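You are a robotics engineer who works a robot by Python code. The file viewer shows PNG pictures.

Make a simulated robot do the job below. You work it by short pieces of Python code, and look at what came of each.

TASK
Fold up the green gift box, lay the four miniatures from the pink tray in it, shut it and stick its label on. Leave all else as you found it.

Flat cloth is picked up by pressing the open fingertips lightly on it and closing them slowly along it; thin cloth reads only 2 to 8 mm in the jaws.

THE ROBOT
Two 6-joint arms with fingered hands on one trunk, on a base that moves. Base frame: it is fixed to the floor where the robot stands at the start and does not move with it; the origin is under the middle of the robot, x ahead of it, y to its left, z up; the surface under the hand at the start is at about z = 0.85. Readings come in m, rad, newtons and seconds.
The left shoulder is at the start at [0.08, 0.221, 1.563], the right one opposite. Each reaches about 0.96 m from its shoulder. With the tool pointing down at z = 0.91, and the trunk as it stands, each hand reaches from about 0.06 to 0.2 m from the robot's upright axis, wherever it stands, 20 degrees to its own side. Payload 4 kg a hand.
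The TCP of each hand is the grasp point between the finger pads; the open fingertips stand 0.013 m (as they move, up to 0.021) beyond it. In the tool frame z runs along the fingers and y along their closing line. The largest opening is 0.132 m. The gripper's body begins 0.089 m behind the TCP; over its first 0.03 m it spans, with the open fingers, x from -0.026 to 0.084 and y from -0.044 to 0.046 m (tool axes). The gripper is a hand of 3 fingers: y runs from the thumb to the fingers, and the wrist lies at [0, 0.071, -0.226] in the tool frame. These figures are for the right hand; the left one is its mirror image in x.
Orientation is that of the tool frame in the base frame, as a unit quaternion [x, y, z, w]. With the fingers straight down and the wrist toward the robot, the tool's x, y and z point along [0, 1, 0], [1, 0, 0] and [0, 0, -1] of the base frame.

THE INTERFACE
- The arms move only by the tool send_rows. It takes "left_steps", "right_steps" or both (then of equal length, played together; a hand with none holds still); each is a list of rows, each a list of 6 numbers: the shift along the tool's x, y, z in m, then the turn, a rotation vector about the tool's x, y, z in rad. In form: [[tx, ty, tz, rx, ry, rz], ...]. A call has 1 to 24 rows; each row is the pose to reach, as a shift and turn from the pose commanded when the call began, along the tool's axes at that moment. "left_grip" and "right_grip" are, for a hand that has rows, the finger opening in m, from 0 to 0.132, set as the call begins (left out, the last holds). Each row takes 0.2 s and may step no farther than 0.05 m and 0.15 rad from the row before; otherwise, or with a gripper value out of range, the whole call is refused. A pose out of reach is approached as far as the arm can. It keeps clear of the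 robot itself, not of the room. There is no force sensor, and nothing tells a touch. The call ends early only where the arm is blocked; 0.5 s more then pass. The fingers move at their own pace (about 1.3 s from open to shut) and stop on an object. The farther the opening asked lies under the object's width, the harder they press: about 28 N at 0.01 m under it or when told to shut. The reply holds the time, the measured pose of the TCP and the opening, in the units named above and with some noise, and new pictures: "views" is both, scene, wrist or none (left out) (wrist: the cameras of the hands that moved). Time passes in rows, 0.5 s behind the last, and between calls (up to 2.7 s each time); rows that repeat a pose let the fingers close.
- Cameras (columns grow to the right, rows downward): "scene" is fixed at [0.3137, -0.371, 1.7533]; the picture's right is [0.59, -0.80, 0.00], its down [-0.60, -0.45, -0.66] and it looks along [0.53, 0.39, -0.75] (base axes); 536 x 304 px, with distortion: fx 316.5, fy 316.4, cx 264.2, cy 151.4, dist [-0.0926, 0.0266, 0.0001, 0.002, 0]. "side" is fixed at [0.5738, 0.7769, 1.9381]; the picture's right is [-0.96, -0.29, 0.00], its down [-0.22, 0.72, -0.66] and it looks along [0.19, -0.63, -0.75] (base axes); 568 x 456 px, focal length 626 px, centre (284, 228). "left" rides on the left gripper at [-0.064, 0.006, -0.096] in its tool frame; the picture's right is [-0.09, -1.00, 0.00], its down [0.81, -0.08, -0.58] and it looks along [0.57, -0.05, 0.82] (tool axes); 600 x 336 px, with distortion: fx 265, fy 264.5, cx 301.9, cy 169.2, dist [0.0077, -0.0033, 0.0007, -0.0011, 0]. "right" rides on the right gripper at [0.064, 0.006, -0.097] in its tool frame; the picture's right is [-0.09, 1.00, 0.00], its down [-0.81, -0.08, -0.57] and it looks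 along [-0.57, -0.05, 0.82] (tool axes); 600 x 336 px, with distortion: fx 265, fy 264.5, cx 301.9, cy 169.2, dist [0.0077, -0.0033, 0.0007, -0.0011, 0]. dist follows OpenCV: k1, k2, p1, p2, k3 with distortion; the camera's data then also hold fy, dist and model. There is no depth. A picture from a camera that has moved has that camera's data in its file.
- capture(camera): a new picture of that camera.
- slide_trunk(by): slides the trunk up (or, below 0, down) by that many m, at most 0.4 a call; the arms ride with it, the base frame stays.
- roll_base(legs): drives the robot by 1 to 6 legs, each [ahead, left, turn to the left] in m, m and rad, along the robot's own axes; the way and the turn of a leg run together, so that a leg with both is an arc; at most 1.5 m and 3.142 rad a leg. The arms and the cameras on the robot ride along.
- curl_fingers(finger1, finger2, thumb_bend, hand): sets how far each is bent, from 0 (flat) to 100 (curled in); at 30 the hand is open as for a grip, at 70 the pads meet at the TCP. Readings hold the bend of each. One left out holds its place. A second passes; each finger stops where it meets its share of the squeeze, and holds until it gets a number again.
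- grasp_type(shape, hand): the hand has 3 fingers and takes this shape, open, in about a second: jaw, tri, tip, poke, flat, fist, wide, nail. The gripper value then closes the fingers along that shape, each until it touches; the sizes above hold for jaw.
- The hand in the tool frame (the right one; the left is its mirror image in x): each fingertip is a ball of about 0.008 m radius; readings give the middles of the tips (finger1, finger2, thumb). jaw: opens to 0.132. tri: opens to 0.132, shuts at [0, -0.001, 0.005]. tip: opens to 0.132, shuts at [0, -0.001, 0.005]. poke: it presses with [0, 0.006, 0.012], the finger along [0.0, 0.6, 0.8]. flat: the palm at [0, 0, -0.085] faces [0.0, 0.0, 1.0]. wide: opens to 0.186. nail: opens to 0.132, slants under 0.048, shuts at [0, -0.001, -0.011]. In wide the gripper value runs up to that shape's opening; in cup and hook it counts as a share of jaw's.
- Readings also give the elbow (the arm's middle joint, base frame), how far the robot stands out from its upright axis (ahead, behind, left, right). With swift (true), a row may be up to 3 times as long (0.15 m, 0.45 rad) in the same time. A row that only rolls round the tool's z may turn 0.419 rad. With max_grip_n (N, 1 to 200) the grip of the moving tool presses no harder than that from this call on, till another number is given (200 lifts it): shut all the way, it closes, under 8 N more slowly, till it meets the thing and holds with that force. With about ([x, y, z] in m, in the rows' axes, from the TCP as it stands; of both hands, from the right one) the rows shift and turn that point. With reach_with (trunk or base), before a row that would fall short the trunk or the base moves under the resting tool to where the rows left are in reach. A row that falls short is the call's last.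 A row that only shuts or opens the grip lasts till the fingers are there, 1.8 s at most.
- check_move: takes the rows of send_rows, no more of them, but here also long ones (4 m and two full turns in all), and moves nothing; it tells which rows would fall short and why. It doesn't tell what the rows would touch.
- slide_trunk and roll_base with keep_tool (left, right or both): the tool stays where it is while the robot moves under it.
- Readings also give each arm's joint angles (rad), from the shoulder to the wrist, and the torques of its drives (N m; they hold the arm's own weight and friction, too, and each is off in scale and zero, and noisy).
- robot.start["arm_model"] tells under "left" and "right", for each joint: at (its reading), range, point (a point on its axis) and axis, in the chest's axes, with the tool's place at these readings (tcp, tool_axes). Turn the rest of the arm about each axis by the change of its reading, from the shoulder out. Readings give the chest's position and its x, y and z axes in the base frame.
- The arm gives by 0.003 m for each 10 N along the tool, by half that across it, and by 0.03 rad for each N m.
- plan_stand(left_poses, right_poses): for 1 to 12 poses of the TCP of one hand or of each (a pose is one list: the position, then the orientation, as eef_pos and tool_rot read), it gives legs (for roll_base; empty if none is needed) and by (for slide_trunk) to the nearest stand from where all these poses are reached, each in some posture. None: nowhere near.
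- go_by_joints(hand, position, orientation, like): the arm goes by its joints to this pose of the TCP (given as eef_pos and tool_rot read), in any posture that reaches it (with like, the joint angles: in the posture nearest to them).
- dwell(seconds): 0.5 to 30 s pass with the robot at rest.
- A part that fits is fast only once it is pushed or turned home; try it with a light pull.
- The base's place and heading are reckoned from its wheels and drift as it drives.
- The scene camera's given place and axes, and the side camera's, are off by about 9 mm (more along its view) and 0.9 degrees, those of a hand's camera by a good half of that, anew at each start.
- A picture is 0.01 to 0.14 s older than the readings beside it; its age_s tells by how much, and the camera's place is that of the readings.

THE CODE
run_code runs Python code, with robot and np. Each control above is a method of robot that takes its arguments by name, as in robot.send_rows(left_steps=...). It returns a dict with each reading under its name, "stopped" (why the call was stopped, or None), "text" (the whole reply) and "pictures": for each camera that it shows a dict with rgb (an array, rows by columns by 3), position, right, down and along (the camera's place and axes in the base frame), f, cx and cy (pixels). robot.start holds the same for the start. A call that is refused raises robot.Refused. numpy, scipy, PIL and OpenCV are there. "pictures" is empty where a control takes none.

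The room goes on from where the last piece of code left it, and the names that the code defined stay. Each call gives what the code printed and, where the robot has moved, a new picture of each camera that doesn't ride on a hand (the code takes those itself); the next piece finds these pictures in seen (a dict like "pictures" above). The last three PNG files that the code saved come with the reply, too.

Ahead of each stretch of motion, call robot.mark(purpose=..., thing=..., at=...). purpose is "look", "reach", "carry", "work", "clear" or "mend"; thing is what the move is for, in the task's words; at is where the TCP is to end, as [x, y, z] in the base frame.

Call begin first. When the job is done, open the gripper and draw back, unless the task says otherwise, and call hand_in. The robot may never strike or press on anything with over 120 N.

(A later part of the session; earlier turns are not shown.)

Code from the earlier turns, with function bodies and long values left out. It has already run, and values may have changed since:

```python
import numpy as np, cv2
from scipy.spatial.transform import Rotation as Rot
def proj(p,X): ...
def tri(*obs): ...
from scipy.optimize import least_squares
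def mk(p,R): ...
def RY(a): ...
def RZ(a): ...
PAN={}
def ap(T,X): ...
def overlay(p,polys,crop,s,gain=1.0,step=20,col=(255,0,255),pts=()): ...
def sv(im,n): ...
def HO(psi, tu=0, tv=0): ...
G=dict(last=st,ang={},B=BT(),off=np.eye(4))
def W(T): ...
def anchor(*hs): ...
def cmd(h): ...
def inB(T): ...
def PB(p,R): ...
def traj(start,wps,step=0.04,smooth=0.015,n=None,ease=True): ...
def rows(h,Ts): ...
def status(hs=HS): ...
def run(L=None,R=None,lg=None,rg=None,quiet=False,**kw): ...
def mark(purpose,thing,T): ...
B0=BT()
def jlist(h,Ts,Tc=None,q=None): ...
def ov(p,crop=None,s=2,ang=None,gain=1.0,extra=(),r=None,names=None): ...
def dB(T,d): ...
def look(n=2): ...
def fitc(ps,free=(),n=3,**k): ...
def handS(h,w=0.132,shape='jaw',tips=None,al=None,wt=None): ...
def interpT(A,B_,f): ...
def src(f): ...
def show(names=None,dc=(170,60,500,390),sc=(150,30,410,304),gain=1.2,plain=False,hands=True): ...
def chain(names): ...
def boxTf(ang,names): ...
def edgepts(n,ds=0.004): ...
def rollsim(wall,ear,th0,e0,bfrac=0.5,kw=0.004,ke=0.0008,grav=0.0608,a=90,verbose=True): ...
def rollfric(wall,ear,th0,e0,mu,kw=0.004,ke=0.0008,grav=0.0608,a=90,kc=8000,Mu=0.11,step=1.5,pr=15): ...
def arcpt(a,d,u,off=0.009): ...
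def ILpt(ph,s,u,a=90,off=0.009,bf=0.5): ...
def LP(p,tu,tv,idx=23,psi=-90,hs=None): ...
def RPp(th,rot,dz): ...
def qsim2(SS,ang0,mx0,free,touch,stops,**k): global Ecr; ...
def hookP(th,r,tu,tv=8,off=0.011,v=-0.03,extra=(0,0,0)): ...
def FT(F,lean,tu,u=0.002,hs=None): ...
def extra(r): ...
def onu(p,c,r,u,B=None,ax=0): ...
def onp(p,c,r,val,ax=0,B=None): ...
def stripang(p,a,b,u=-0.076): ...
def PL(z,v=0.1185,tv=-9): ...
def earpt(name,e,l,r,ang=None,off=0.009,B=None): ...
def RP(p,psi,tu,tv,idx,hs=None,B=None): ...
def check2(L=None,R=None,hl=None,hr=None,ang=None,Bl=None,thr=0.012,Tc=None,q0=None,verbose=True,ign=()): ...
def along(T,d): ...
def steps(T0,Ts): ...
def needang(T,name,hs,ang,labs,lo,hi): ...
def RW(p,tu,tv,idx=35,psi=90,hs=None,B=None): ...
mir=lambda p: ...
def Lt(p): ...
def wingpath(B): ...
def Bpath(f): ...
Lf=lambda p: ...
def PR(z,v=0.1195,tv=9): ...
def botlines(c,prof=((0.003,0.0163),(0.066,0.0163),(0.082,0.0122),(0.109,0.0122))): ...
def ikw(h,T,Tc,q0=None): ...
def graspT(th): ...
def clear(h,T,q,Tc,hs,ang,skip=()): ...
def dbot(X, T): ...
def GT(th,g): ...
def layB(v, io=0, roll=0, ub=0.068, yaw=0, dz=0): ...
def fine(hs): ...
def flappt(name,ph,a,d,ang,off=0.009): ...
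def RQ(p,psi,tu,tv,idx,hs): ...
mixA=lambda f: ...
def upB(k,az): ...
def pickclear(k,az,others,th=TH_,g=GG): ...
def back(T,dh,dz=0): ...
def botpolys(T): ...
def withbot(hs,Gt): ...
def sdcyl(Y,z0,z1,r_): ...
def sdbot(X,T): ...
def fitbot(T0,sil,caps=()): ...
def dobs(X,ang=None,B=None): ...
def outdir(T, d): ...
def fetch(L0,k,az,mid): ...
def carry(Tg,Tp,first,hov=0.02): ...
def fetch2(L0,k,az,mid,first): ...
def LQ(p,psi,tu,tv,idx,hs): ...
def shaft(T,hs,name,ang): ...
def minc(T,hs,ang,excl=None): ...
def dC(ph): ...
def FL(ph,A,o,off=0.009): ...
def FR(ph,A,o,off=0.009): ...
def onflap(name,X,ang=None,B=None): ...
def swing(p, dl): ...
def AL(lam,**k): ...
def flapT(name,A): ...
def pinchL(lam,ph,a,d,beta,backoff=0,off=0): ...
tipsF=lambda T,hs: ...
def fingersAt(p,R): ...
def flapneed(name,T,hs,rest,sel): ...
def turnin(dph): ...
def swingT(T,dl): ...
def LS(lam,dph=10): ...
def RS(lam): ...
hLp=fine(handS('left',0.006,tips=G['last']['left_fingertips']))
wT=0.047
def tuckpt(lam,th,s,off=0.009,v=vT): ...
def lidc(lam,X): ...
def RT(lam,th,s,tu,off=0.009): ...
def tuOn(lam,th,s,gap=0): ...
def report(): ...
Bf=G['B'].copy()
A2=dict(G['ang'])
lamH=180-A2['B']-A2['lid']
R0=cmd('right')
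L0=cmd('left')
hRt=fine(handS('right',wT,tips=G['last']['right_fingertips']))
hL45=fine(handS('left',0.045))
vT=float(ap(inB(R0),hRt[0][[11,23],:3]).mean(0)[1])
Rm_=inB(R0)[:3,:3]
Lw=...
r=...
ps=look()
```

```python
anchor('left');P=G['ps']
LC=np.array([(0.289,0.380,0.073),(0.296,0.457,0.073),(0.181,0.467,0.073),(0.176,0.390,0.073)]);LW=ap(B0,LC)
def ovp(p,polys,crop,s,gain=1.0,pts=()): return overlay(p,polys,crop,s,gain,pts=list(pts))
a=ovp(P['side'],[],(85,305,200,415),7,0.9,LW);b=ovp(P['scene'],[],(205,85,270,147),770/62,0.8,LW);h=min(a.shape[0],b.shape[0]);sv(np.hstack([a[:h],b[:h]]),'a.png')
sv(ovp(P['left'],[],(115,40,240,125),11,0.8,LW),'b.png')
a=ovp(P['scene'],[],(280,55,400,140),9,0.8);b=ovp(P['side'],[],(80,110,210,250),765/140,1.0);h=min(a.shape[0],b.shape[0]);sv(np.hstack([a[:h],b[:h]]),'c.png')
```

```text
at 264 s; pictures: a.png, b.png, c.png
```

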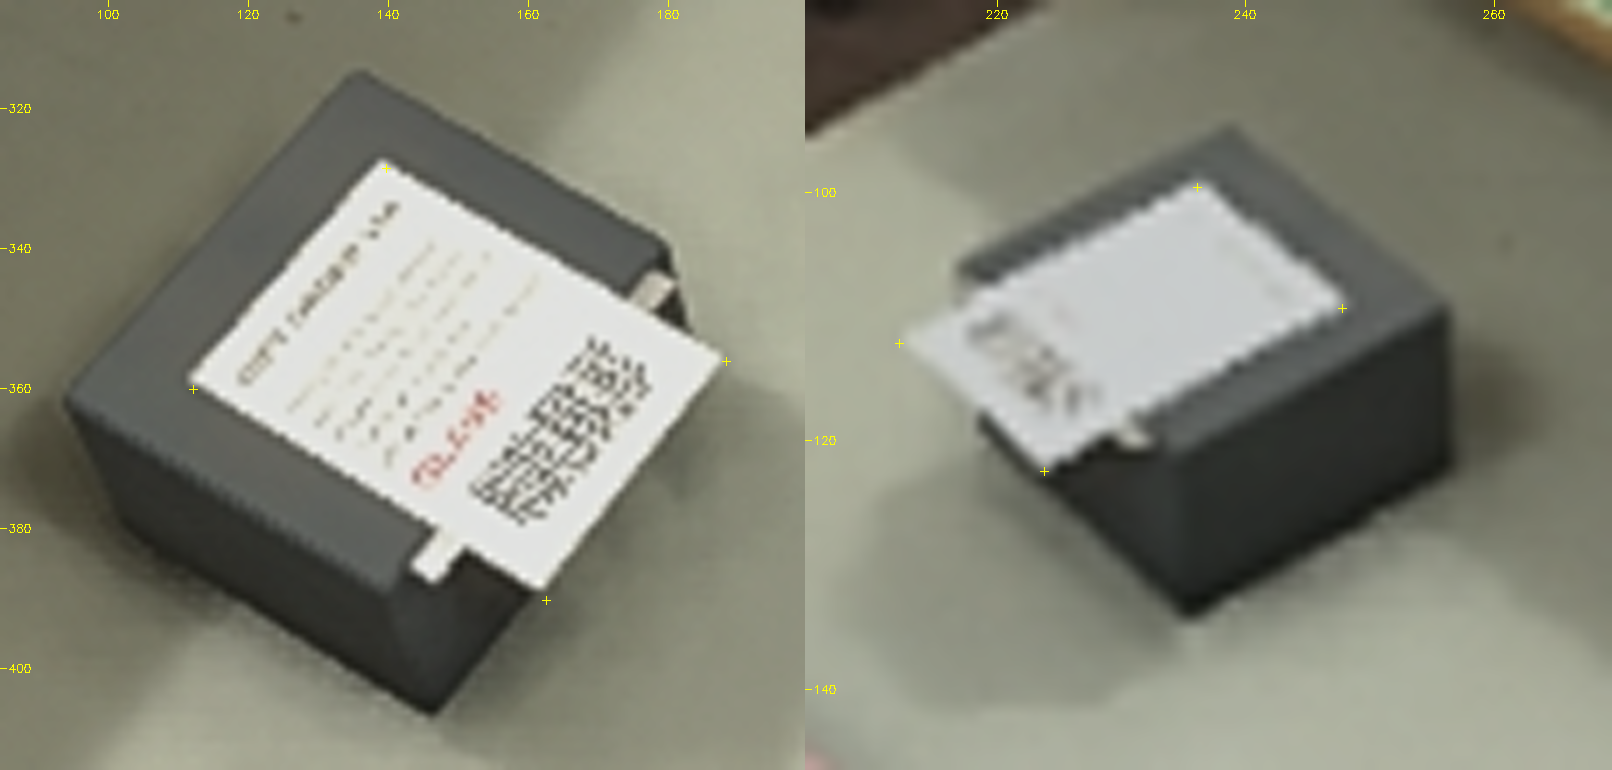

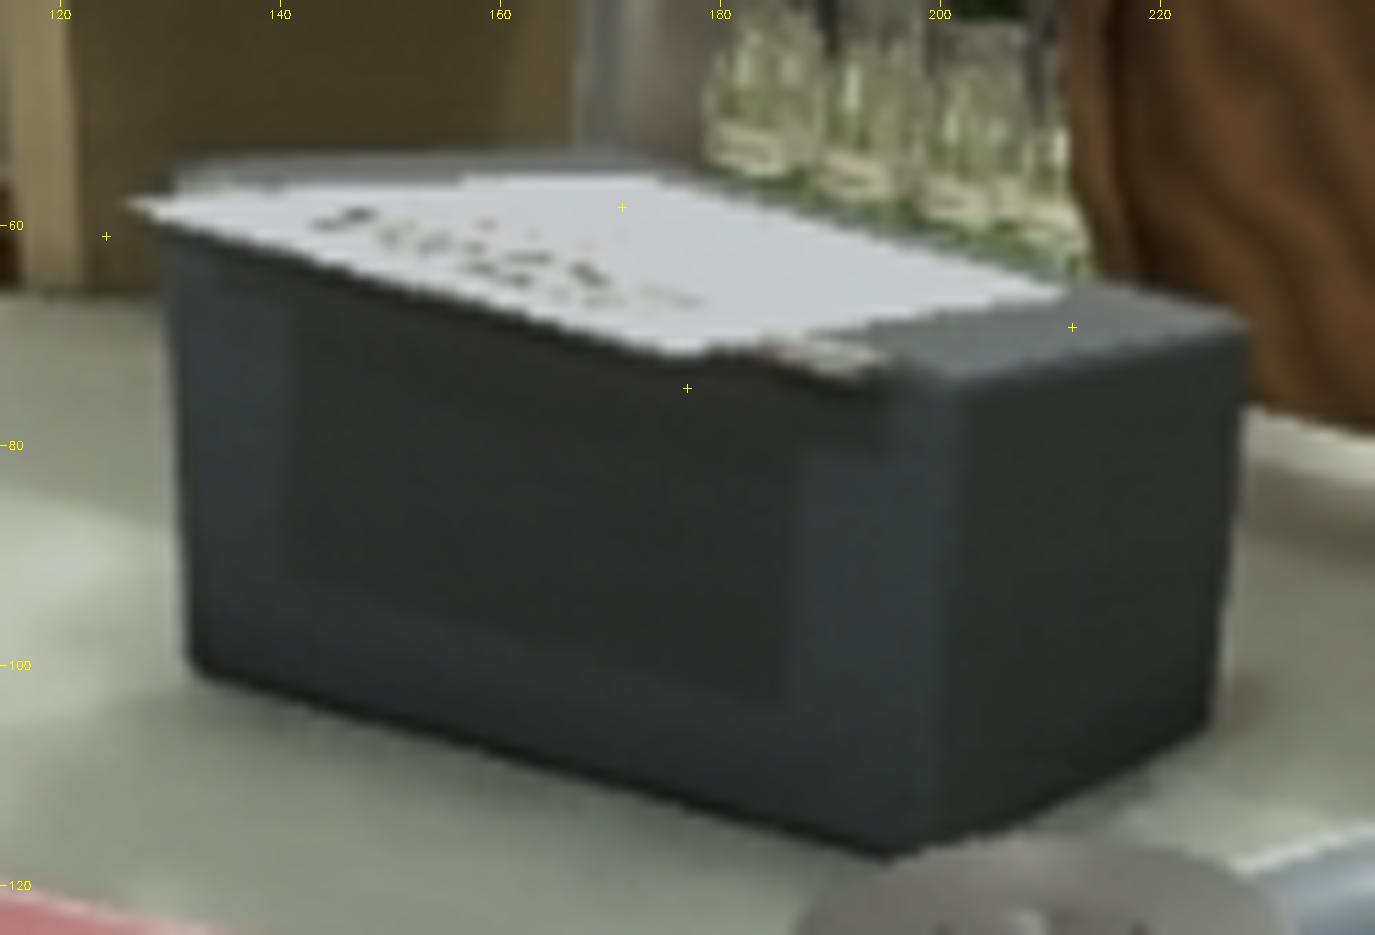

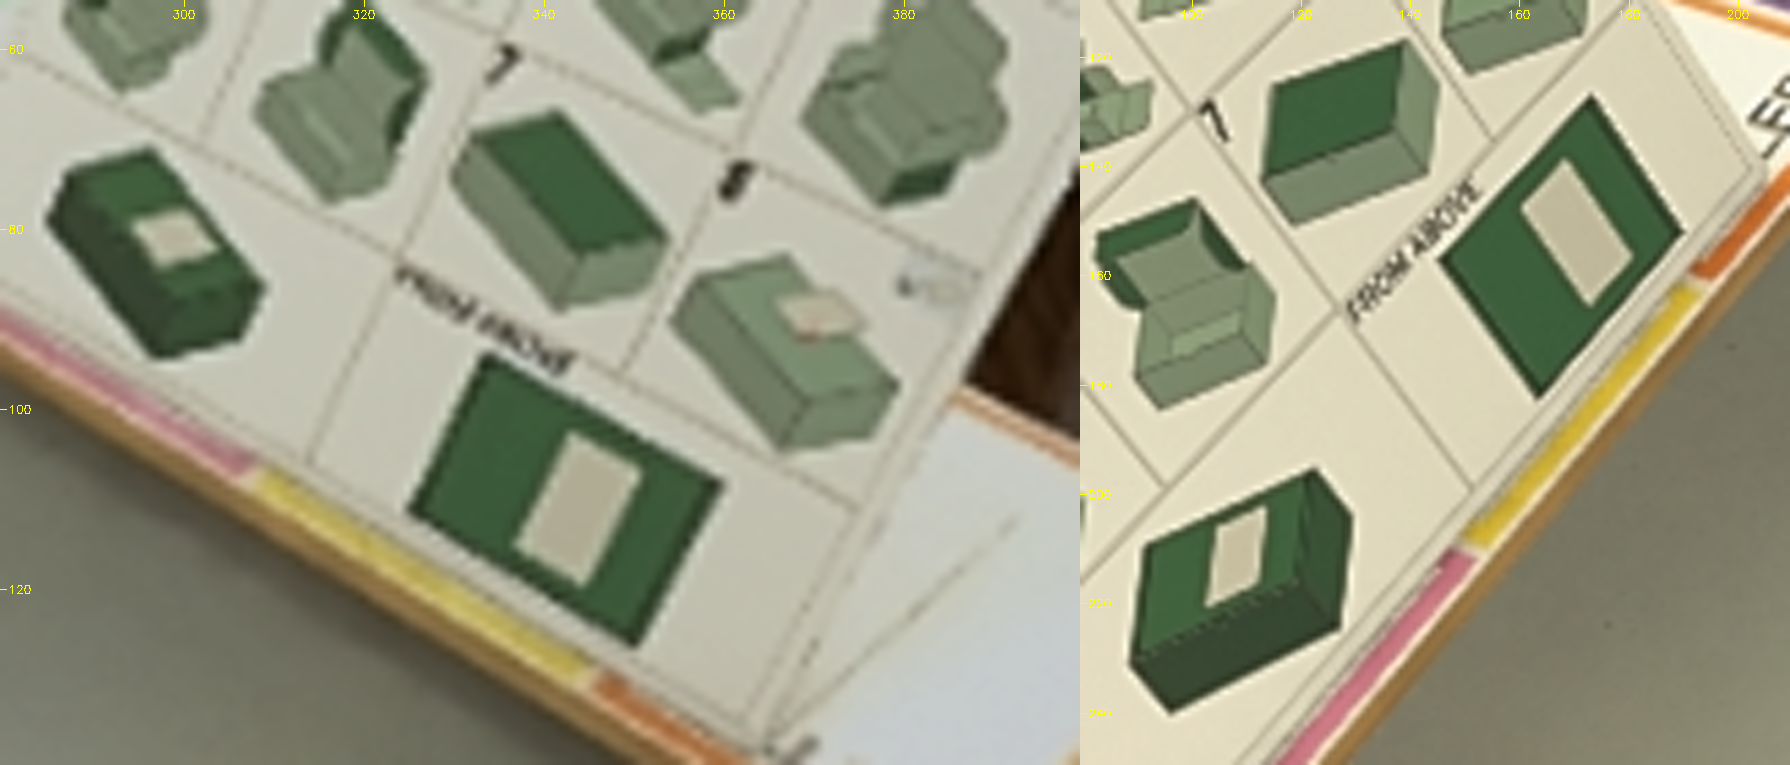

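```python
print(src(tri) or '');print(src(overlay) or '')
def homo(boxc,lab):
    H=cv2.getPerspectiveTransform(np.float32(boxc),np.float32([[-122,80],[122,80],[122,-80],[-122,-80]]));q=cv2.perspectiveTransform(np.float32([lab]),H)[0];print(np.round(q,1).tolist(),q.mean(0).round(1))
homo([(333.5,93.8),(359.8,108.3),(350.3,126.5),(324.8,111.2)],[(343,102.4),(350.6,106.5),(344.2,119.8),(336.7,115.3)])
homo([(145.3,157),(173,127),(190,152),(163.5,182.5)],[(160.3,147.5),(168,138.5),(180.6,156.5),(173,165.5)])
obs={'FR':{'side':(139.3,327.2),'scene':(248,108.8),'left':(211.5,66.3)},'FL':{'side':(111.3,358.5),'scene':(236,99),'left':(173.5,55.3)},'NL':{'side':(162,389.2),'scene':(212,111.8),'left':(125.8,58)},'NR':{'side':(188.3,355.5),'scene':(223.8,122.3),'left':(176.5,72)}}
LCn={}
for k,o in obs.items():
    for cs in(('side','scene'),('side','scene','left')):
        s=least_squares(lambda X:np.concatenate([proj(P[c],ap(B0,X[None]))[0]-o[c] for c in cs]),[0.2,0.4,0.07]);print(k,cs,np.round(s.x*1000,1),np.round(s.fun,1))
    LCn[k]=s.x
```

```text
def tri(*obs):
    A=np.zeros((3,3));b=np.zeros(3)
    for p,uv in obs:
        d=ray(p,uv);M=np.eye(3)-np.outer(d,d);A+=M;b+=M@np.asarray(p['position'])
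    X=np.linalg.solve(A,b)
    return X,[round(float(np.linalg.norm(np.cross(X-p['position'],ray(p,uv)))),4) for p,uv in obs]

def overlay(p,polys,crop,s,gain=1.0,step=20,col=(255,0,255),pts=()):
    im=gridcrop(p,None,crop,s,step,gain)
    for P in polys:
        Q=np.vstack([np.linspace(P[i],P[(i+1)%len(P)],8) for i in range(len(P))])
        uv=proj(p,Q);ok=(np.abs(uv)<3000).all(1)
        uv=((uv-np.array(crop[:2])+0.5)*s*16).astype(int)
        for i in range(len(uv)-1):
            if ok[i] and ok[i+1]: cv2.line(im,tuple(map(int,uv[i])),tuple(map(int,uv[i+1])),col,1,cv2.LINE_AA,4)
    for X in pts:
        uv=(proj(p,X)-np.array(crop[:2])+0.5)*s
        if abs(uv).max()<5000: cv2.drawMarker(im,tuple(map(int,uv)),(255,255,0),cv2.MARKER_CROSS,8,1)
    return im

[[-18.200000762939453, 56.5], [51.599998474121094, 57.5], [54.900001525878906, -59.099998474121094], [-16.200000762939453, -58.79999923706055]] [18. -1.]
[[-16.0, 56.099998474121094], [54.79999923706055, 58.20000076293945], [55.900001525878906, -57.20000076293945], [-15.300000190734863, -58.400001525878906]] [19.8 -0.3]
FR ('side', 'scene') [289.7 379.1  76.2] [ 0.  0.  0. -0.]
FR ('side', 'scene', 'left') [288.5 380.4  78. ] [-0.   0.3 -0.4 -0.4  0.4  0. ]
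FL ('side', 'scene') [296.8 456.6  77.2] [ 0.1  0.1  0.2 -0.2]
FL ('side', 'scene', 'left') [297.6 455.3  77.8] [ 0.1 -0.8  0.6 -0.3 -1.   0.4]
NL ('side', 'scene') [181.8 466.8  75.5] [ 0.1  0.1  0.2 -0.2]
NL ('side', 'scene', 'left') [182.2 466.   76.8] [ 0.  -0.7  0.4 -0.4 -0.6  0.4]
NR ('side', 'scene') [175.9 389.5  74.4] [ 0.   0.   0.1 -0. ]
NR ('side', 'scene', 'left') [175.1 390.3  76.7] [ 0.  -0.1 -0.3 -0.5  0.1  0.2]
at 264 s; pictures: none, as the robot has not moved
```

```python
Bf=G['B'].copy();Bi=np.linalg.inv(Bf);A2=dict(G['ang']);lamH=180-A2['B']-A2['lid'];anchor();R0=cmd('right');L0=cmd('left')
HG=ap(boxTf(A2,chain(['lid']))['lid'],[0.157,0,0]);print(HG)
hRt=fine(handS('right',wT,tips=G['last']['right_fingertips']));hL3=fine(handS('left',0.034))
ahat=lambda lam:np.array([-np.cos(np.radians(lam)),0,np.sin(np.radians(lam))])
def RL(lam,f=1): return dB(Bf@swingT(inB(R0),lamH-lam),-0.0018*f*ahat(lam))
lams=[lamH,lamH,lamH-0.7,46,43,39.5,36,33,31.3,31];R1=[RL(l,min(1,(lamH-l)/8)) for l in lams]
# label frame: x along its length (near -> far), z up, origin in the middle of the near edge
Nm=np.array([0.1787,0.4282,0.0765]);LAB=B0@mk(Nm,RZ(-5.15))
def LP(x,z=0,tu=80,yaw=0,y=0):
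    R=RZ(yaw)@HO(0,tu,0);return LAB@mk(np.array([x,y,z])-R@[0,0,0.005],R)
PRE=LP(-0.028,0.010)
Rm1=inB(interpT(L0,PRE,0.12))[:3,:3];Rm2=inB(interpT(L0,PRE,0.45))[:3,:3];Rm3=inB(interpT(L0,PRE,0.85))[:3,:3]
wl=[PB((-0.081,0.165,0.122),Rm1),PB((-0.035,0.255,0.135),Rm2),PB((0.07,0.325,0.122),Rm3),PRE]
L1=traj(L0,wl,n=14,smooth=0.02)
print(steps(L0,L1),steps(R0,R1))
q=check2(L1,R1,hl=hL3,hr=hRt,ang=[AL(l,tuck=105) for l in lams],thr=0.02)
q=check2([LP(-0.015,0.005),LP(0,0.001),LP(0.0115,0)],[R1[-1]],hl=hL3,hr=hRt,ang=AL(31,tuck=105),thr=0.03,q0=q,ign=[('r',k) for k in PAN])
R1f=R1+[R1[-1]]*(len(L1)-len(R1))
cm=robot.check_move(left_steps=rows('left',L1+[LP(0.0115,0)]),right_steps=rows('right',R1f+[R1[-1]]));print(cm['text'][:600])
for T in L1[:4]: print(tipsF(T,hL3))
```

```text
[0.0779 0.     0.0795]
(np.float64(0.0433), 0.138) (np.float64(0.0088), 0.061)
n 14 jointmargin {'left': (0.57, 4, 4), 'right': (0.65, 5, 1)} maxdq {'left': 0.24, 'right': 0.09} qend {'left': [0.52, 0.24, 1.26, 0.47, -0.95, -0.78], 'right': [-1.03, 0.01, 1.78, -1.17, -1.1, -1.97]}
   r f1-tuck -1@8 ; r f2-tuck -0@8 ; r th-lid 1@5 ; l th-tuck 15@0 ; r th-tuck 16@0 ; l th-tray 17@13 ; l th-fL 19@0 ; LR - 63@13,elbow,wrist
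n 3 jointmargin {'left': (1.03, 2, 2), 'right': (0.78, 2, 0)} maxdq {'left': 0.07, 'right': 0.0} qend {'left': [0.47, 0.35, 1.07, 0.47, -0.86, -0.77], 'right': [-1.03, 0.01, 1.78, -1.17, -1.1, -1.97]}
   l th-disp 17@2 ; l th-tray 19@0 ; l f2-disp 23@2 ; l th-table 24@2 ; l f1-disp 24@2 ; LR - 61@1,elbow,wrist
left hand would fall short: row 1, 2, 3, 4, 5, 6, 7, 8, 9, 10, 11, 12, 13, 14, 15 (row 1: the arm would meet the robot's body; short by 0.024 m and 0.07 rad; another posture of the arm reaches the last pose; with reach_with the robot looks for a place from which the rows are in reach)
left fingertips at the last pose, as now bent (base frame): [[0.936, 0.297, 0.95], [0.942, 0.321, 0.95], [0.929, 0.311, 0.9]]
right fingertips at the last pose, as now bent (base frame): [[0.598, 0.025, 0.962], [0.602, 0.048, 0.961], [0.65, 0.03, 1.001]]
[[-82.0, 150.0, 127.0], [-78.0, 149.0, 103.0], [-77.0, 99.0, 118.0]]
[[-77.0, 186.0, 136.0], [-74.0, 188.0, 112.0], [-74.0, 137.0, 120.0]]
[[-67.0, 209.0, 143.0], [-64.0, 214.0, 119.0], [-64.0, 162.0, 120.0]]
[[-55.0, 228.0, 148.0], [-53.0, 236.0, 126.0], [-54.0, 185.0, 120.0]]
at 264 s; pictures: scene, side
```

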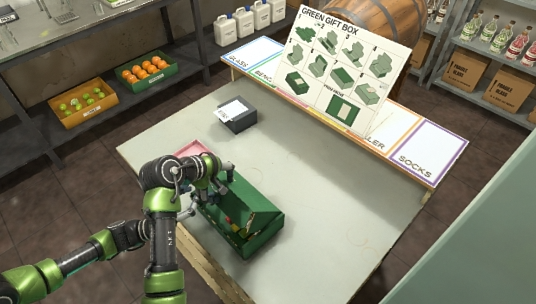

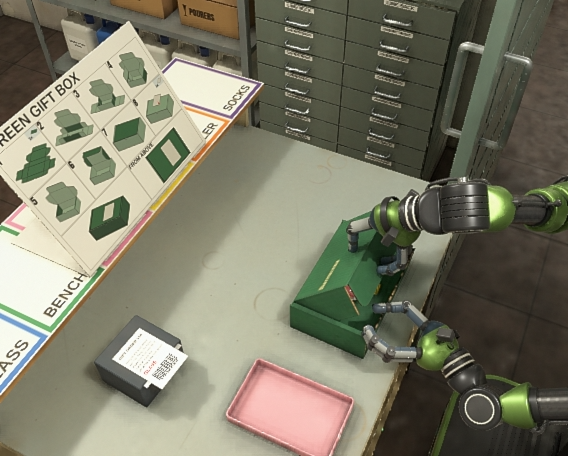

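```python
R0L=inB(L0)[:3,:3];p0=inB(L0)[:3,3]
def variant(d1,tl1,yw1,d2,tl2,yw2):
    R1_=RZ(yw1)@RY(tl1)@R0L;R2_=RZ(yw2)@RY(tl2)@R0L@Rot.from_rotvec([0,0,0.15]).as_matrix()
    wl=[PB(p0+d1,R1_),PB(p0+d2,R2_),PB((0.05,0.315,0.125),inB(interpT(PB(p0+d2,R2_),PRE,0.7))[:3,:3]),PRE]
    return traj(L0,wl,n=15,smooth=0.02)
for v in [((0,0.03,0.005),8,-3,(0.02,0.12,0.02),18,-5),((0.003,0.03,0.008),10,-8,(0.03,0.12,0.02),20,-12),((0.003,0.025,0.005),12,0,(0.03,0.12,0.02),22,0),((0.003,0.03,0.008),6,-10,(0.03,0.12,0.02),14,-18)]:
    L1=variant(*v);print(v,steps(L0,L1));print(np.round(jlist('left',L1)[:7,:3],2).tolist())
    cm=robot.check_move(left_steps=rows('left',L1+[LP(0.0115,0)]));print(cm['text'][:220].split('\n')[0])
```

```text
((0, 0.03, 0.005), 8, -3, (0.02, 0.12, 0.02), 18, -5) (np.float64(0.0469), 0.141)
[[0.38, -0.51, 1.64], [0.63, -0.48, 1.75], [0.77, -0.41, 1.81], [0.8, -0.34, 1.81], [0.78, -0.29, 1.8], [0.76, -0.24, 1.78], [0.75, -0.2, 1.77]]
left hand would fall short: row 1, 2, 3, 4, 5, 6, 7, 8, 9, 10, 11, 12, 13, 14, 15, 16 (row 1: the arm would meet the robot's body; short by 0.017 m and 0.07 rad; another posture of the arm reaches the last pose; with rea
((0.003, 0.03, 0.008), 10, -8, (0.03, 0.12, 0.02), 20, -12) (np.float64(0.0472), 0.144)
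[[0.37, -0.51, 1.63], [0.59, -0.48, 1.73], [0.75, -0.38, 1.77], [0.81, -0.28, 1.78], [0.79, -0.23, 1.77], [0.78, -0.19, 1.76], [0.76, -0.15, 1.75]]
left hand would fall short: row 1, 2, 3, 4, 5, 6, 7, 8, 9, 10, 11, 12, 13, 14, 15, 16 (row 1: the arm would meet the robot's body; short by 0.012 m and 0.087 rad; another posture of the arm reaches the last pose; with re
((0.003, 0.025, 0.005), 12, 0, (0.03, 0.12, 0.02), 22, 0) (np.float64(0.049), 0.147)
[[0.3, -0.53, 1.65], [0.46, -0.54, 1.79], [0.64, -0.47, 1.86], [0.72, -0.38, 1.88], [0.72, -0.33, 1.86], [0.71, -0.28, 1.84], [0.7, -0.23, 1.81]]
left hand would fall short: row 1, 2, 3, 4, 5, 6, 7, 8, 9, 10, 11, 12, 13, 14, 15, 16 (row 1: the arm would meet the robot's body; short by 0.01 m and 0.087 rad; another posture of the arm reaches the last pose; with rea
((0.003, 0.03, 0.008), 6, -10, (0.03, 0.12, 0.02), 14, -18) (np.float64(0.0477), 0.143)
[[0.4, -0.49, 1.61], [0.64, -0.43, 1.66], [0.79, -0.31, 1.67], [0.84, -0.21, 1.66], [0.83, -0.17, 1.66], [0.81, -0.13, 1.66], [0.79, -0.1, 1.66]]
left hand would fall short: row 1, 2, 3, 4, 5, 6, 7, 8, 9, 10, 11, 12, 13, 14, 15, 16 (row 1: the arm would meet the robot's body; short by 0.013 m and 0.087 rad; another posture of the arm reaches the last pose; with re
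at 264 s; pictures: scene, side
```

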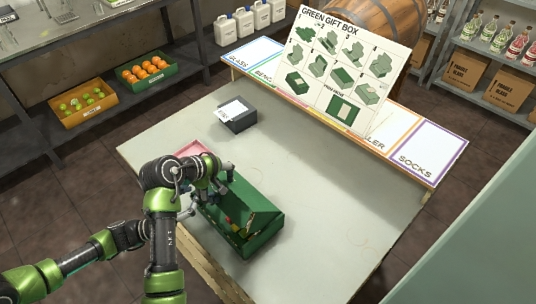

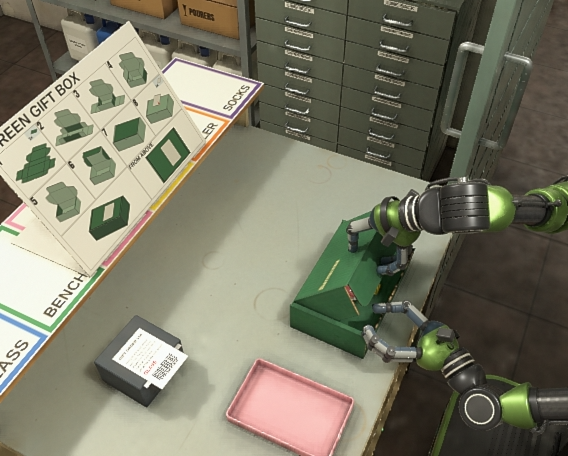

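```python
WR=np.array([0,0.071,-0.226]);print(np.round(ap(inB(L0),WR),3),np.round(ap(inB(PRE),WR),3),np.round(inB(PRE)[:3,3],3))
def viaW(p,w,psi):
    p=np.array(p);d=np.array(w)-p;d/=np.linalg.norm(d)
    f=lambda x:RZ(x[0])@HO(psi,x[1],0)
    s=least_squares(lambda x:f(x)@WR/np.linalg.norm(WR)-d,[0,90]);print(np.round(s.x,1),end=' ');return PB(p,f(s.x))
for W1,W2 in(((-0.315,0.158,0.115),(-0.262,0.180,0.170)),((-0.315,0.150,0.115),(-0.255,0.170,0.170))):
    wl=[viaW((-0.081,0.165,0.122),W1,80),viaW((-0.035,0.230,0.132),W2,55),viaW((0.06,0.300,0.125),(-0.16,0.26,0.21),20),PRE]
    L1=traj(L0,wl,n=15,smooth=0.02);print(steps(L0,L1));print(np.round(jlist('left',L1)[:,:3],2).tolist())
    cm=robot.check_move(left_steps=rows('left',L1+[LP(0.0115,0)]));print(cm['text'][:220].split('\n')[0])
    if 'every row' in cm['text']: break
lams=[lamH,lamH,lamH,lamH-0.7,46,43,39.5,36,33,31.3,31];R1=[RL(l,min(1,(lamH-l)/8)) for l in lams]
q=check2(L1,R1,hl=hL3,hr=hRt,ang=[AL(l,tuck=105) for l in lams],thr=0.02)
R1f=R1+[R1[-1]]*(len(L1)-len(R1))
cm=robot.check_move(left_steps=rows('left',L1),right_steps=rows('right',R1f));print(cm['text'][:300].split('\n')[0])
for T in L1[:5]: print(tipsF(T,hL3))
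```

```text
[-0.312  0.149  0.069] [-0.048  0.357  0.197] [0.162 0.344 0.087]
[18.9 94.9] [26.8 90.6] [16.6 85.5] (np.float64(0.0328), 0.149)
[[0.25, -0.52, 1.61], [0.28, -0.55, 1.69], [0.3, -0.56, 1.75], [0.32, -0.56, 1.8], [0.32, -0.53, 1.85], [0.32, -0.49, 1.88], [0.35, -0.43, 1.87], [0.39, -0.36, 1.85], [0.42, -0.29, 1.82], [0.43, -0.21, 1.79], [0.45, -0.12, 1.72], [0.48, -0.02, 1.6], [0.5, 0.09, 1.46], [0.51, 0.18, 1.33], [0.52, 0.24, 1.26]]
left hand would fall short: row 1, 2, 3, 4, 5, 6, 7, 8, 9, 10, 11, 12, 13, 14, 15, 16 (row 1: the arm would meet the robot's body; short by 0.013 m and 0.087 rad; another posture of the arm reaches the last pose; with re
[20.8 94.9] [29.7 90.5] [16.6 85.5] (np.float64(0.0335), 0.152)
[[0.24, -0.52, 1.61], [0.25, -0.55, 1.69], [0.25, -0.57, 1.74], [0.26, -0.56, 1.8], [0.26, -0.54, 1.85], [0.26, -0.5, 1.88], [0.3, -0.44, 1.88], [0.36, -0.37, 1.86], [0.4, -0.3, 1.83], [0.43, -0.22, 1.79], [0.45, -0.13, 1.72], [0.48, -0.03, 1.6], [0.5, 0.09, 1.46], [0.51, 0.18, 1.34], [0.52, 0.24, 1.26]]
left hand would fall short: row 1, 2, 3, 4, 5, 6, 7, 8, 9, 10, 11, 12, 13, 14, 15, 16 (row 1: the arm would meet the robot's body; short by 0.012 m and 0.07 rad; another posture of the arm reaches the last pose; with rea
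n 15 jointmargin {'left': (0.58, 1, 2), 'right': (0.65, 5, 2)} maxdq {'left': 0.38, 'right': 0.09} qend {'left': [0.52, 0.24, 1.26, 0.47, -0.95, -0.78], 'right': [-1.03, 0.01, 1.78, -1.17, -1.1, -1.97]}
   r f1-tuck -1@9 ; r f2-tuck -0@9 ; r th-lid 1@6 ; l th-fL 11@1 ; l th-tuck 13@0 ; r th-tuck 16@0 ; l th-tray 17@14 ; l f2-SL 17@0 ; l th-F 17@3 ; l f2-TL 18@0 ; l th-TL 19@4 ; l th-SL 19@4 ; l th-IL 19@3 ; l f2-F 20@0 ; LR - 60@0,th,f2
left hand would fall short: row 1, 2, 3, 4, 5, 6, 7, 8, 9, 10, 11, 12, 13, 14, 15 (row 1: the arm would meet the robot's body; short by 0.012 m and 0.07 rad; another posture of the arm reaches the last pose; with reach_with the robot looks for a place from which the rows are in reach)
[[-84.0, 140.0, 125.0], [-81.0, 138.0, 101.0], [-76.0, 89.0, 117.0]]
[[-85.0, 160.0, 131.0], [-82.0, 161.0, 107.0], [-72.0, 112.0, 117.0]]
[[-85.0, 180.0, 137.0], [-84.0, 184.0, 113.0], [-68.0, 135.0, 118.0]]
[[-75.0, 199.0, 143.0], [-76.0, 206.0, 119.0], [-57.0, 158.0, 118.0]]
[[-60.0, 218.0, 148.0], [-63.0, 227.0, 126.0], [-42.0, 180.0, 117.0]]
at 264 s; pictures: scene, side
```

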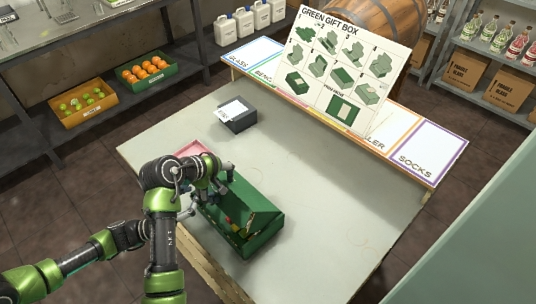

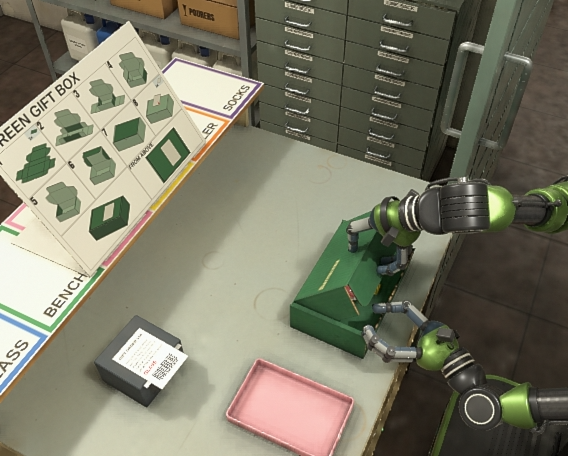

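```python
def tst(Ts): 
    t=robot.check_move(left_steps=rows('left',Ts))['text'].split('\n')[0];return 'ok' if 'every row' in t else t[28:130]
for nm,T in (('same',L0),('fwd5',dB(L0,(0.005,0,0))),('fwd10 left10',dB(L0,(0.01,0.01,0))),('fwd10 left25',dB(L0,(0.01,0.025,0))),('up20',dB(L0,(0,0,0.02))),('down10',dB(L0,(0,0,-0.01))),('right10',dB(L0,(0,-0.01,0))),
   ('yaw+6 wrist fwd 5',viaW(p0+(0.005,0.025,0),(-0.307,0.149,0.069),84)),('yaw+6 wrist in',viaW(p0+(0.005,0.02,0),(-0.307,0.135,0.069),84))):
    print(nm,np.round(jlist('left',[T])[0],2),tst([T]))
```

```text
[ 12.2 103.1] [ 14.4 103.2] same [ 0.23 -0.5   1.57  2.15 -1.09 -0.71] ok
fwd5 [ 0.22 -0.49  1.56  2.15 -1.08 -0.71] ok
fwd10 left10 [ 0.27 -0.47  1.56  2.11 -1.12 -0.67] row 1 (row 1: the arm would meet the robot's body; short by 0.014 m and 0.0 rad; the last pose is in r
fwd10 left25 [ 0.37 -0.46  1.55  2.04 -1.19 -0.62] row 1 (row 1: the arm would meet the robot's body; short by 0.027 m and 0.0 rad; the last pose is in r
up20 [ 0.23 -0.53  1.65  2.12 -1.06 -0.66] row 1 (row 1: the arm would meet the robot's body; short by 0.018 m and 0.0 rad; the last pose is in r
down10 [ 0.23 -0.48  1.53  2.16 -1.1  -0.73] ok
right10 [ 0.15 -0.5   1.57  2.2  -1.04 -0.75] ok
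yaw+6 wrist fwd 5 [ 0.22 -0.49  1.57  2.16 -0.94 -0.97] row 1 (row 1: the arm would meet the robot's body; short by 0.02 m and 0.244 rad; the last pose is in 
yaw+6 wrist in [ 0.12 -0.5   1.57  2.29 -0.84 -1.07] ok
at 264 s; pictures: scene, side
```

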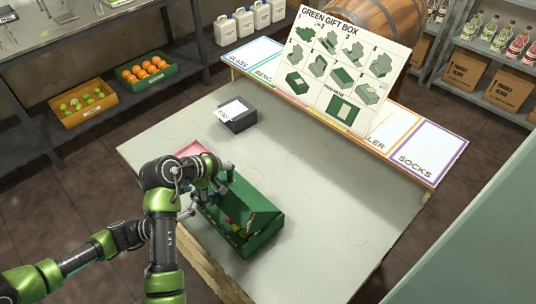

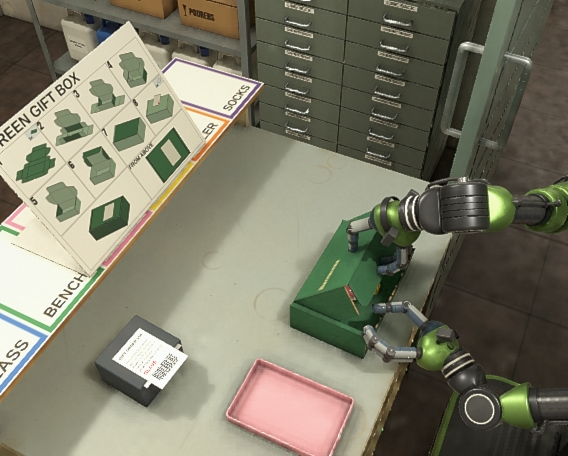

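```python
for W1,W2,W3 in(((-0.300,0.135,0.078),(-0.250,0.150,0.120),(-0.15,0.235,0.185)),((-0.298,0.125,0.075),(-0.245,0.130,0.110),(-0.145,0.215,0.18))):
    wl=[viaW((-0.078,0.162,0.120),W1,82),viaW((-0.030,0.222,0.128),W2,62),viaW((0.07,0.298,0.122),W3,25),PRE]
    L1=traj(L0,wl,n=16,smooth=0.02);print(steps(L0,L1));print(np.round(jlist('left',L1)[:,:2],2).tolist())
    t=tst(L1+[LP(0.0115,0)]);print(t)
    if t=='ok': break
q=check2(L1,R1,hl=hL3,hr=hRt,ang=[AL(l,tuck=105) for l in lams],thr=0.02)
R1f=R1+[R1[-1]]*(len(L1)-len(R1))
cm=robot.check_move(left_steps=rows('left',L1),right_steps=rows('right',R1f));print(cm['text'][:300].split('\n')[0])
for T in L1[:5]: print(tipsF(T,hL3))
```

```text
[ 24.5 103.6] [ 33.5 100.4] [23.5 90.4] (np.float64(0.0292), 0.151)
[[0.21, -0.51], [0.18, -0.52], [0.14, -0.52], [0.13, -0.5], [0.14, -0.48], [0.15, -0.45], [0.21, -0.4], [0.28, -0.34], [0.32, -0.28], [0.35, -0.21], [0.38, -0.14], [0.43, -0.06], [0.47, 0.02], [0.5, 0.12], [0.51, 0.19], [0.52, 0.24]]
ok
n 16 jointmargin {'left': (0.43, 3, 3), 'right': (0.65, 5, 2)} maxdq {'left': 0.59, 'right': 0.09} qend {'left': [0.52, 0.24, 1.26, 0.47, -0.95, -0.78], 'right': [-1.03, 0.01, 1.78, -1.17, -1.1, -1.97]}
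   r f1-tuck -1@9 ; r f2-tuck -0@9 ; r th-lid 1@6 ; l th-SL 11@4 ; l th-TL 11@4 ; l th-fL 11@1 ; l th-F 11@3 ; l th-IL 13@3 ; l th-tuck 13@0 ; l th-eFL 15@4 ; l f2-SL 16@0 ; r th-tuck 16@0 ; l f2-TL 16@0 ; l th-tray 17@15 ; l body-F 18@5 ; l f2-F 18@0 ; l body-SL 19@5 ; l body-eFL 19@5 ; l f2-IL 20@0 ; LR - 59@0,th,f2
every row is in reach
[[-84.0, 138.0, 124.0], [-80.0, 137.0, 100.0], [-76.0, 87.0, 117.0]]
[[-85.0, 156.0, 129.0], [-81.0, 157.0, 105.0], [-71.0, 107.0, 117.0]]
[[-86.0, 173.0, 133.0], [-82.0, 177.0, 110.0], [-66.0, 128.0, 117.0]]
[[-79.0, 191.0, 138.0], [-76.0, 198.0, 115.0], [-55.0, 150.0, 117.0]]
[[-62.0, 211.0, 144.0], [-61.0, 219.0, 122.0], [-36.0, 174.0, 117.0]]
at 264 s; pictures: scene, side
```

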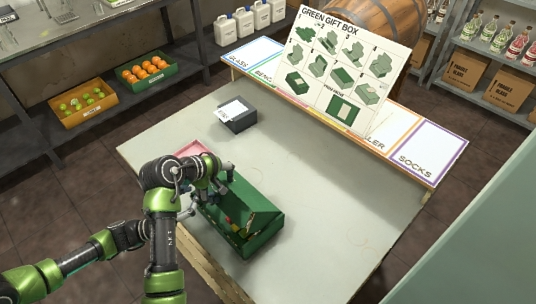

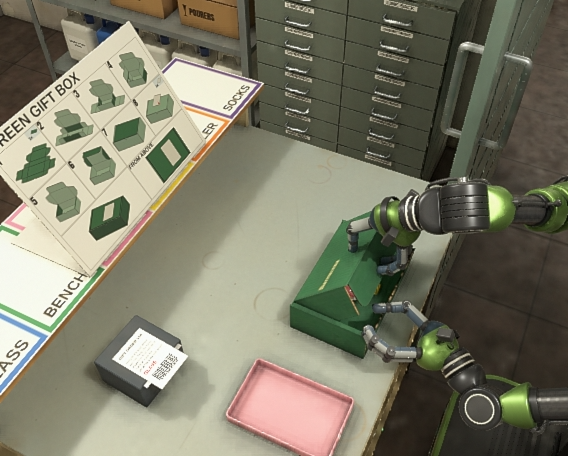

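```python
for W1,W2,W3,ps_ in(((-0.300,0.135,0.078),(-0.250,0.150,0.120),(-0.15,0.235,0.185),(82,62,25)),((-0.300,0.137,0.080),(-0.250,0.165,0.120),(-0.145,0.26,0.175),(80,58,25)),((-0.300,0.137,0.080),(-0.245,0.170,0.110),(-0.135,0.27,0.16),(78,55,25))):
    wl=[viaW((-0.078,0.160,0.123),W1,ps_[0]),viaW((-0.030,0.218,0.133),W2,ps_[1]),viaW((0.07,0.298,0.124),W3,ps_[2]),PRE]
    Lc=traj(L0,wl,n=17,smooth=0.02);J=jlist('left',Lc);print(steps(L0,Lc),np.abs(np.diff(J,axis=0)).max(0).round(2),J[:,4].round(2).tolist())
    print(tst(Lc));check2(Lc,R1,hl=hL3,hr=hRt,ang=[AL(l,tuck=105) for l in lams],thr=0.016,ign=[('r',k) for k in PAN])
    G.setdefault('cands',[]).append(Lc)
```

```text
[ 24.  104.4] [ 32.5 101.7] [23.5 90.8] (np.float64(0.0273), 0.141) [0.07 0.09 0.09 0.57 0.15 0.45] [-1.02, -0.9, -0.79, -0.67, -0.52, -0.37, -0.27, -0.31, -0.4, -0.5, -0.6, -0.69, -0.77, -0.84, -0.9, -0.94, -0.95]
ok
n 17 jointmargin {'left': (0.43, 3, 3), 'right': (0.65, 5, 2)} maxdq {'left': 0.57, 'right': 0.09} qend {'left': [0.52, 0.24, 1.26, 0.47, -0.95, -0.78], 'right': [-1.03, 0.01, 1.78, -1.17, -1.1, -1.97]}
   l th-fL 8@2 ; l th-F 12@4 ; l th-TL 12@4 ; l th-IL 12@4 ; l th-tuck 12@0 ; l th-SL 13@4 ; l th-eFL 15@4 ; l f2-SL 16@0 ; l th-tray 17@16 ; LR - 58@0,th,f2
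[ 23.4 104.5] [ 28.3 102.9] [17.5 92.6] (np.float64(0.0284), 0.134) [0.07 0.09 0.09 0.39 0.11 0.27] [-1.03, -0.92, -0.81, -0.71, -0.6, -0.49, -0.39, -0.41, -0.48, -0.56, -0.64, -0.72, -0.8, -0.86, -0.91, -0.94, -0.95]
row 8, 9, 10 (row 8: the arm would meet the robot's body; short by 0.013 m and 0.07 rad; another postu
n 17 jointmargin {'left': (0.49, 3, 3), 'right': (0.65, 5, 2)} maxdq {'left': 0.39, 'right': 0.09} qend {'left': [0.52, 0.24, 1.26, 0.47, -0.95, -0.78], 'right': [-1.03, 0.01, 1.78, -1.17, -1.1, -1.97]}
   l th-fL 7@2 ; l th-TL 10@4 ; l th-IL 10@4 ; l th-F 10@4 ; l th-SL 12@4 ; l th-tuck 13@0 ; l th-eFL 13@4 ; l f2-SL 15@0 ; l f2-TL 16@0 ; l th-tray 17@16 ; LR - 58@0,th,f2
[ 23.3 105.1] [ 26.9 106.4] [15.2 95.9] (np.float64(0.0309), 0.133) [0.07 0.08 0.08 0.36 0.11 0.23] [-1.03, -0.92, -0.82, -0.72, -0.63, -0.54, -0.45, -0.43, -0.48, -0.55, -0.62, -0.7, -0.78, -0.85, -0.9, -0.94, -0.95]
row 8, 9, 10, 11, 12, 13, 14, 15 (row 8: the arm would meet the robot's body; short by 0.015 m and 0.0
n 17 jointmargin {'left': (0.5, 3, 3), 'right': (0.65, 5, 2)} maxdq {'left': 0.36, 'right': 0.09} qend {'left': [0.52, 0.24, 1.26, 0.47, -0.95, -0.78], 'right': [-1.03, 0.01, 1.78, -1.17, -1.1, -1.97]}
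   l th-fL 7@2 ; l th-SL 8@5 ; l th-TL 8@5 ; l th-F 8@4 ; l th-IL 9@4 ; l th-eFL 13@4 ; l th-tuck 13@1 ; l f2-SL 15@0 ; l f2-TL 15@0 ; l th-tray 17@16 ; LR - 58@0,th,f2
at 264 s; pictures: scene, side
```

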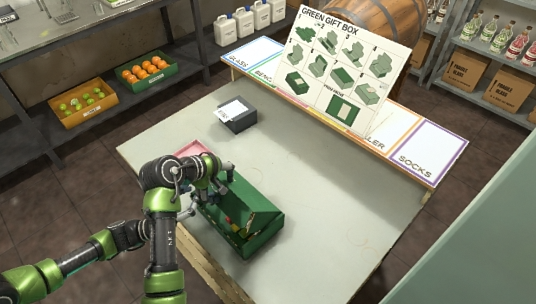

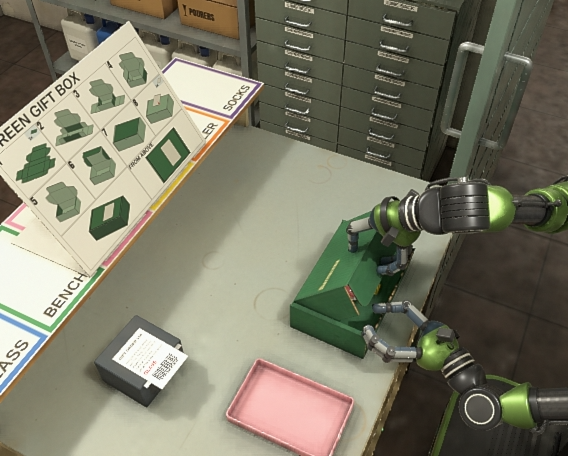

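```python
wl=[viaW((-0.084,0.160,0.123),(-0.304,0.133,0.078),82),viaW((-0.032,0.220,0.133),(-0.250,0.150,0.120),62),viaW((0.07,0.298,0.124),(-0.15,0.235,0.185),25),PRE]
Lc=traj(L0,wl,n=17,smooth=0.02);J=jlist('left',Lc);L1=[Lc[0]]
for i in range(1,len(Lc)):
    if np.abs(J[i]-J[i-1]).max()>0.36: L1.append(interpT(Lc[i-1],Lc[i],0.5))
    L1.append(Lc[i])
lams=[lamH]*4+[lamH-0.7,46,43,39.5,36,33,31.3,31];R1=[RL(l,min(1,(lamH-l)/8)) for l in lams]
R1f=R1+[R1[-1]]*(len(L1)-len(R1));print(len(L1),steps(L0,L1))
check2(L1,R1,hl=hL3,hr=hRt,ang=[AL(l,tuck=105) for l in lams],thr=0.016)
t=robot.check_move(left_steps=rows('left',L1),right_steps=rows('right',R1f))['text'].split('\n')[0];print(t)
if 'every row' in t:
    mark('work','lid of the green gift box',R1[-1])
    r=run(L1,R1f);extra(r);print([l for l in r['text'].split('\n') if 'reach' in l])
    G['ang']=AL(31,tuck=105)
    ps=look();fitc(ps,('F','lid','fR','fL','tuck'),n=3);report();show(gain=1.3)
```

```text
[ 24.6 104.5] [ 33.2 101.8] [23.5 90.8] 19 (np.float64(0.0284), 0.142)
n 19 jointmargin {'left': (0.39, 3, 3), 'right': (0.65, 5, 3)} maxdq {'left': 0.35, 'right': 0.09} qend {'left': [0.52, 0.24, 1.26, 0.47, -0.95, -0.78], 'right': [-1.03, 0.01, 1.78, -1.17, -1.1, -1.97]}
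   r f1-tuck -1@10 ; r f2-tuck -0@10 ; r th-lid 1@7 ; l th-fL 11@2 ; l th-F 12@4 ; l th-TL 12@4 ; l th-IL 13@4 ; l th-SL 13@4 ; l th-tuck 13@0 ; l th-eFL 16@4 ; l f2-SL 16@0 ; l th-tray 17@18 ; LR - 59@0,th,f2
every row is in reach
left t 269.3 pos [161.8 345.5  85.4] err [-0.4  1.5 -2. ] rot [-0.1  0.1  0. ] w 0.0338 tips [[170.4, 332.5, 109.1], [171.4, 356.9, 109.2], [161.6, 345.5, 58.9]] q [ 0.53  0.23  1.27  0.47 -0.96 -0.78] tq [ 0.17 12.96  7.82  0.3   0.59  0.14]
right t 269.3 pos [-51.   14.5 135.6] err [ 1.4  1.1 -0.3] rot [-0.2 -0.2 -0. ] w 0.0468 tips [[-73.6, 1.5, 113.5], [-73.2, 24.6, 112.7], [-22.4, 16.3, 151.5]] q [-1.04  0.    1.79 -1.18 -1.11 -1.96] tq [ 1.38  8.83  5.93 -0.56  0.3  -0.02]
['time: 269.3']
[]
fit: shift [-29.4  91.1   0. ] rot [ 0.    0.   -1.33] {'F': (86.2, 83), 'lid': (58.2, 67), 'fR': (90.1, 50), 'fL': (85.4, 61), 'tuck': (107.3, 112)} med 0.29 586
fit: shift [-29.4  91.1   0. ] rot [ 0.    0.   -1.33] {'F': (86.2, 83), 'lid': (58.2, 67), 'fR': (90.2, 50), 'fL': (85.6, 62), 'tuck': (107.3, 112)} med 0.29 587
fit: shift [-29.4  91.1   0. ] rot [ 0.    0.   -1.33] {'F': (86.2, 83), 'lid': (58.2, 67), 'fR': (90.2, 49), 'fL': (85.6, 62), 'tuck': (107.3, 112)} med 0.29 585
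lam 31.3 fingers on tuck [[48.7, 2.2, -9.2], [49.4, 25.3, -8.6]] thumb on lid [122.3  17.   -9.8] tuck tip [-69.4   0.   88.6] F top [-83.8   0.   79.8]
at 269 s; pictures: scene, side, a.png, b.png
```

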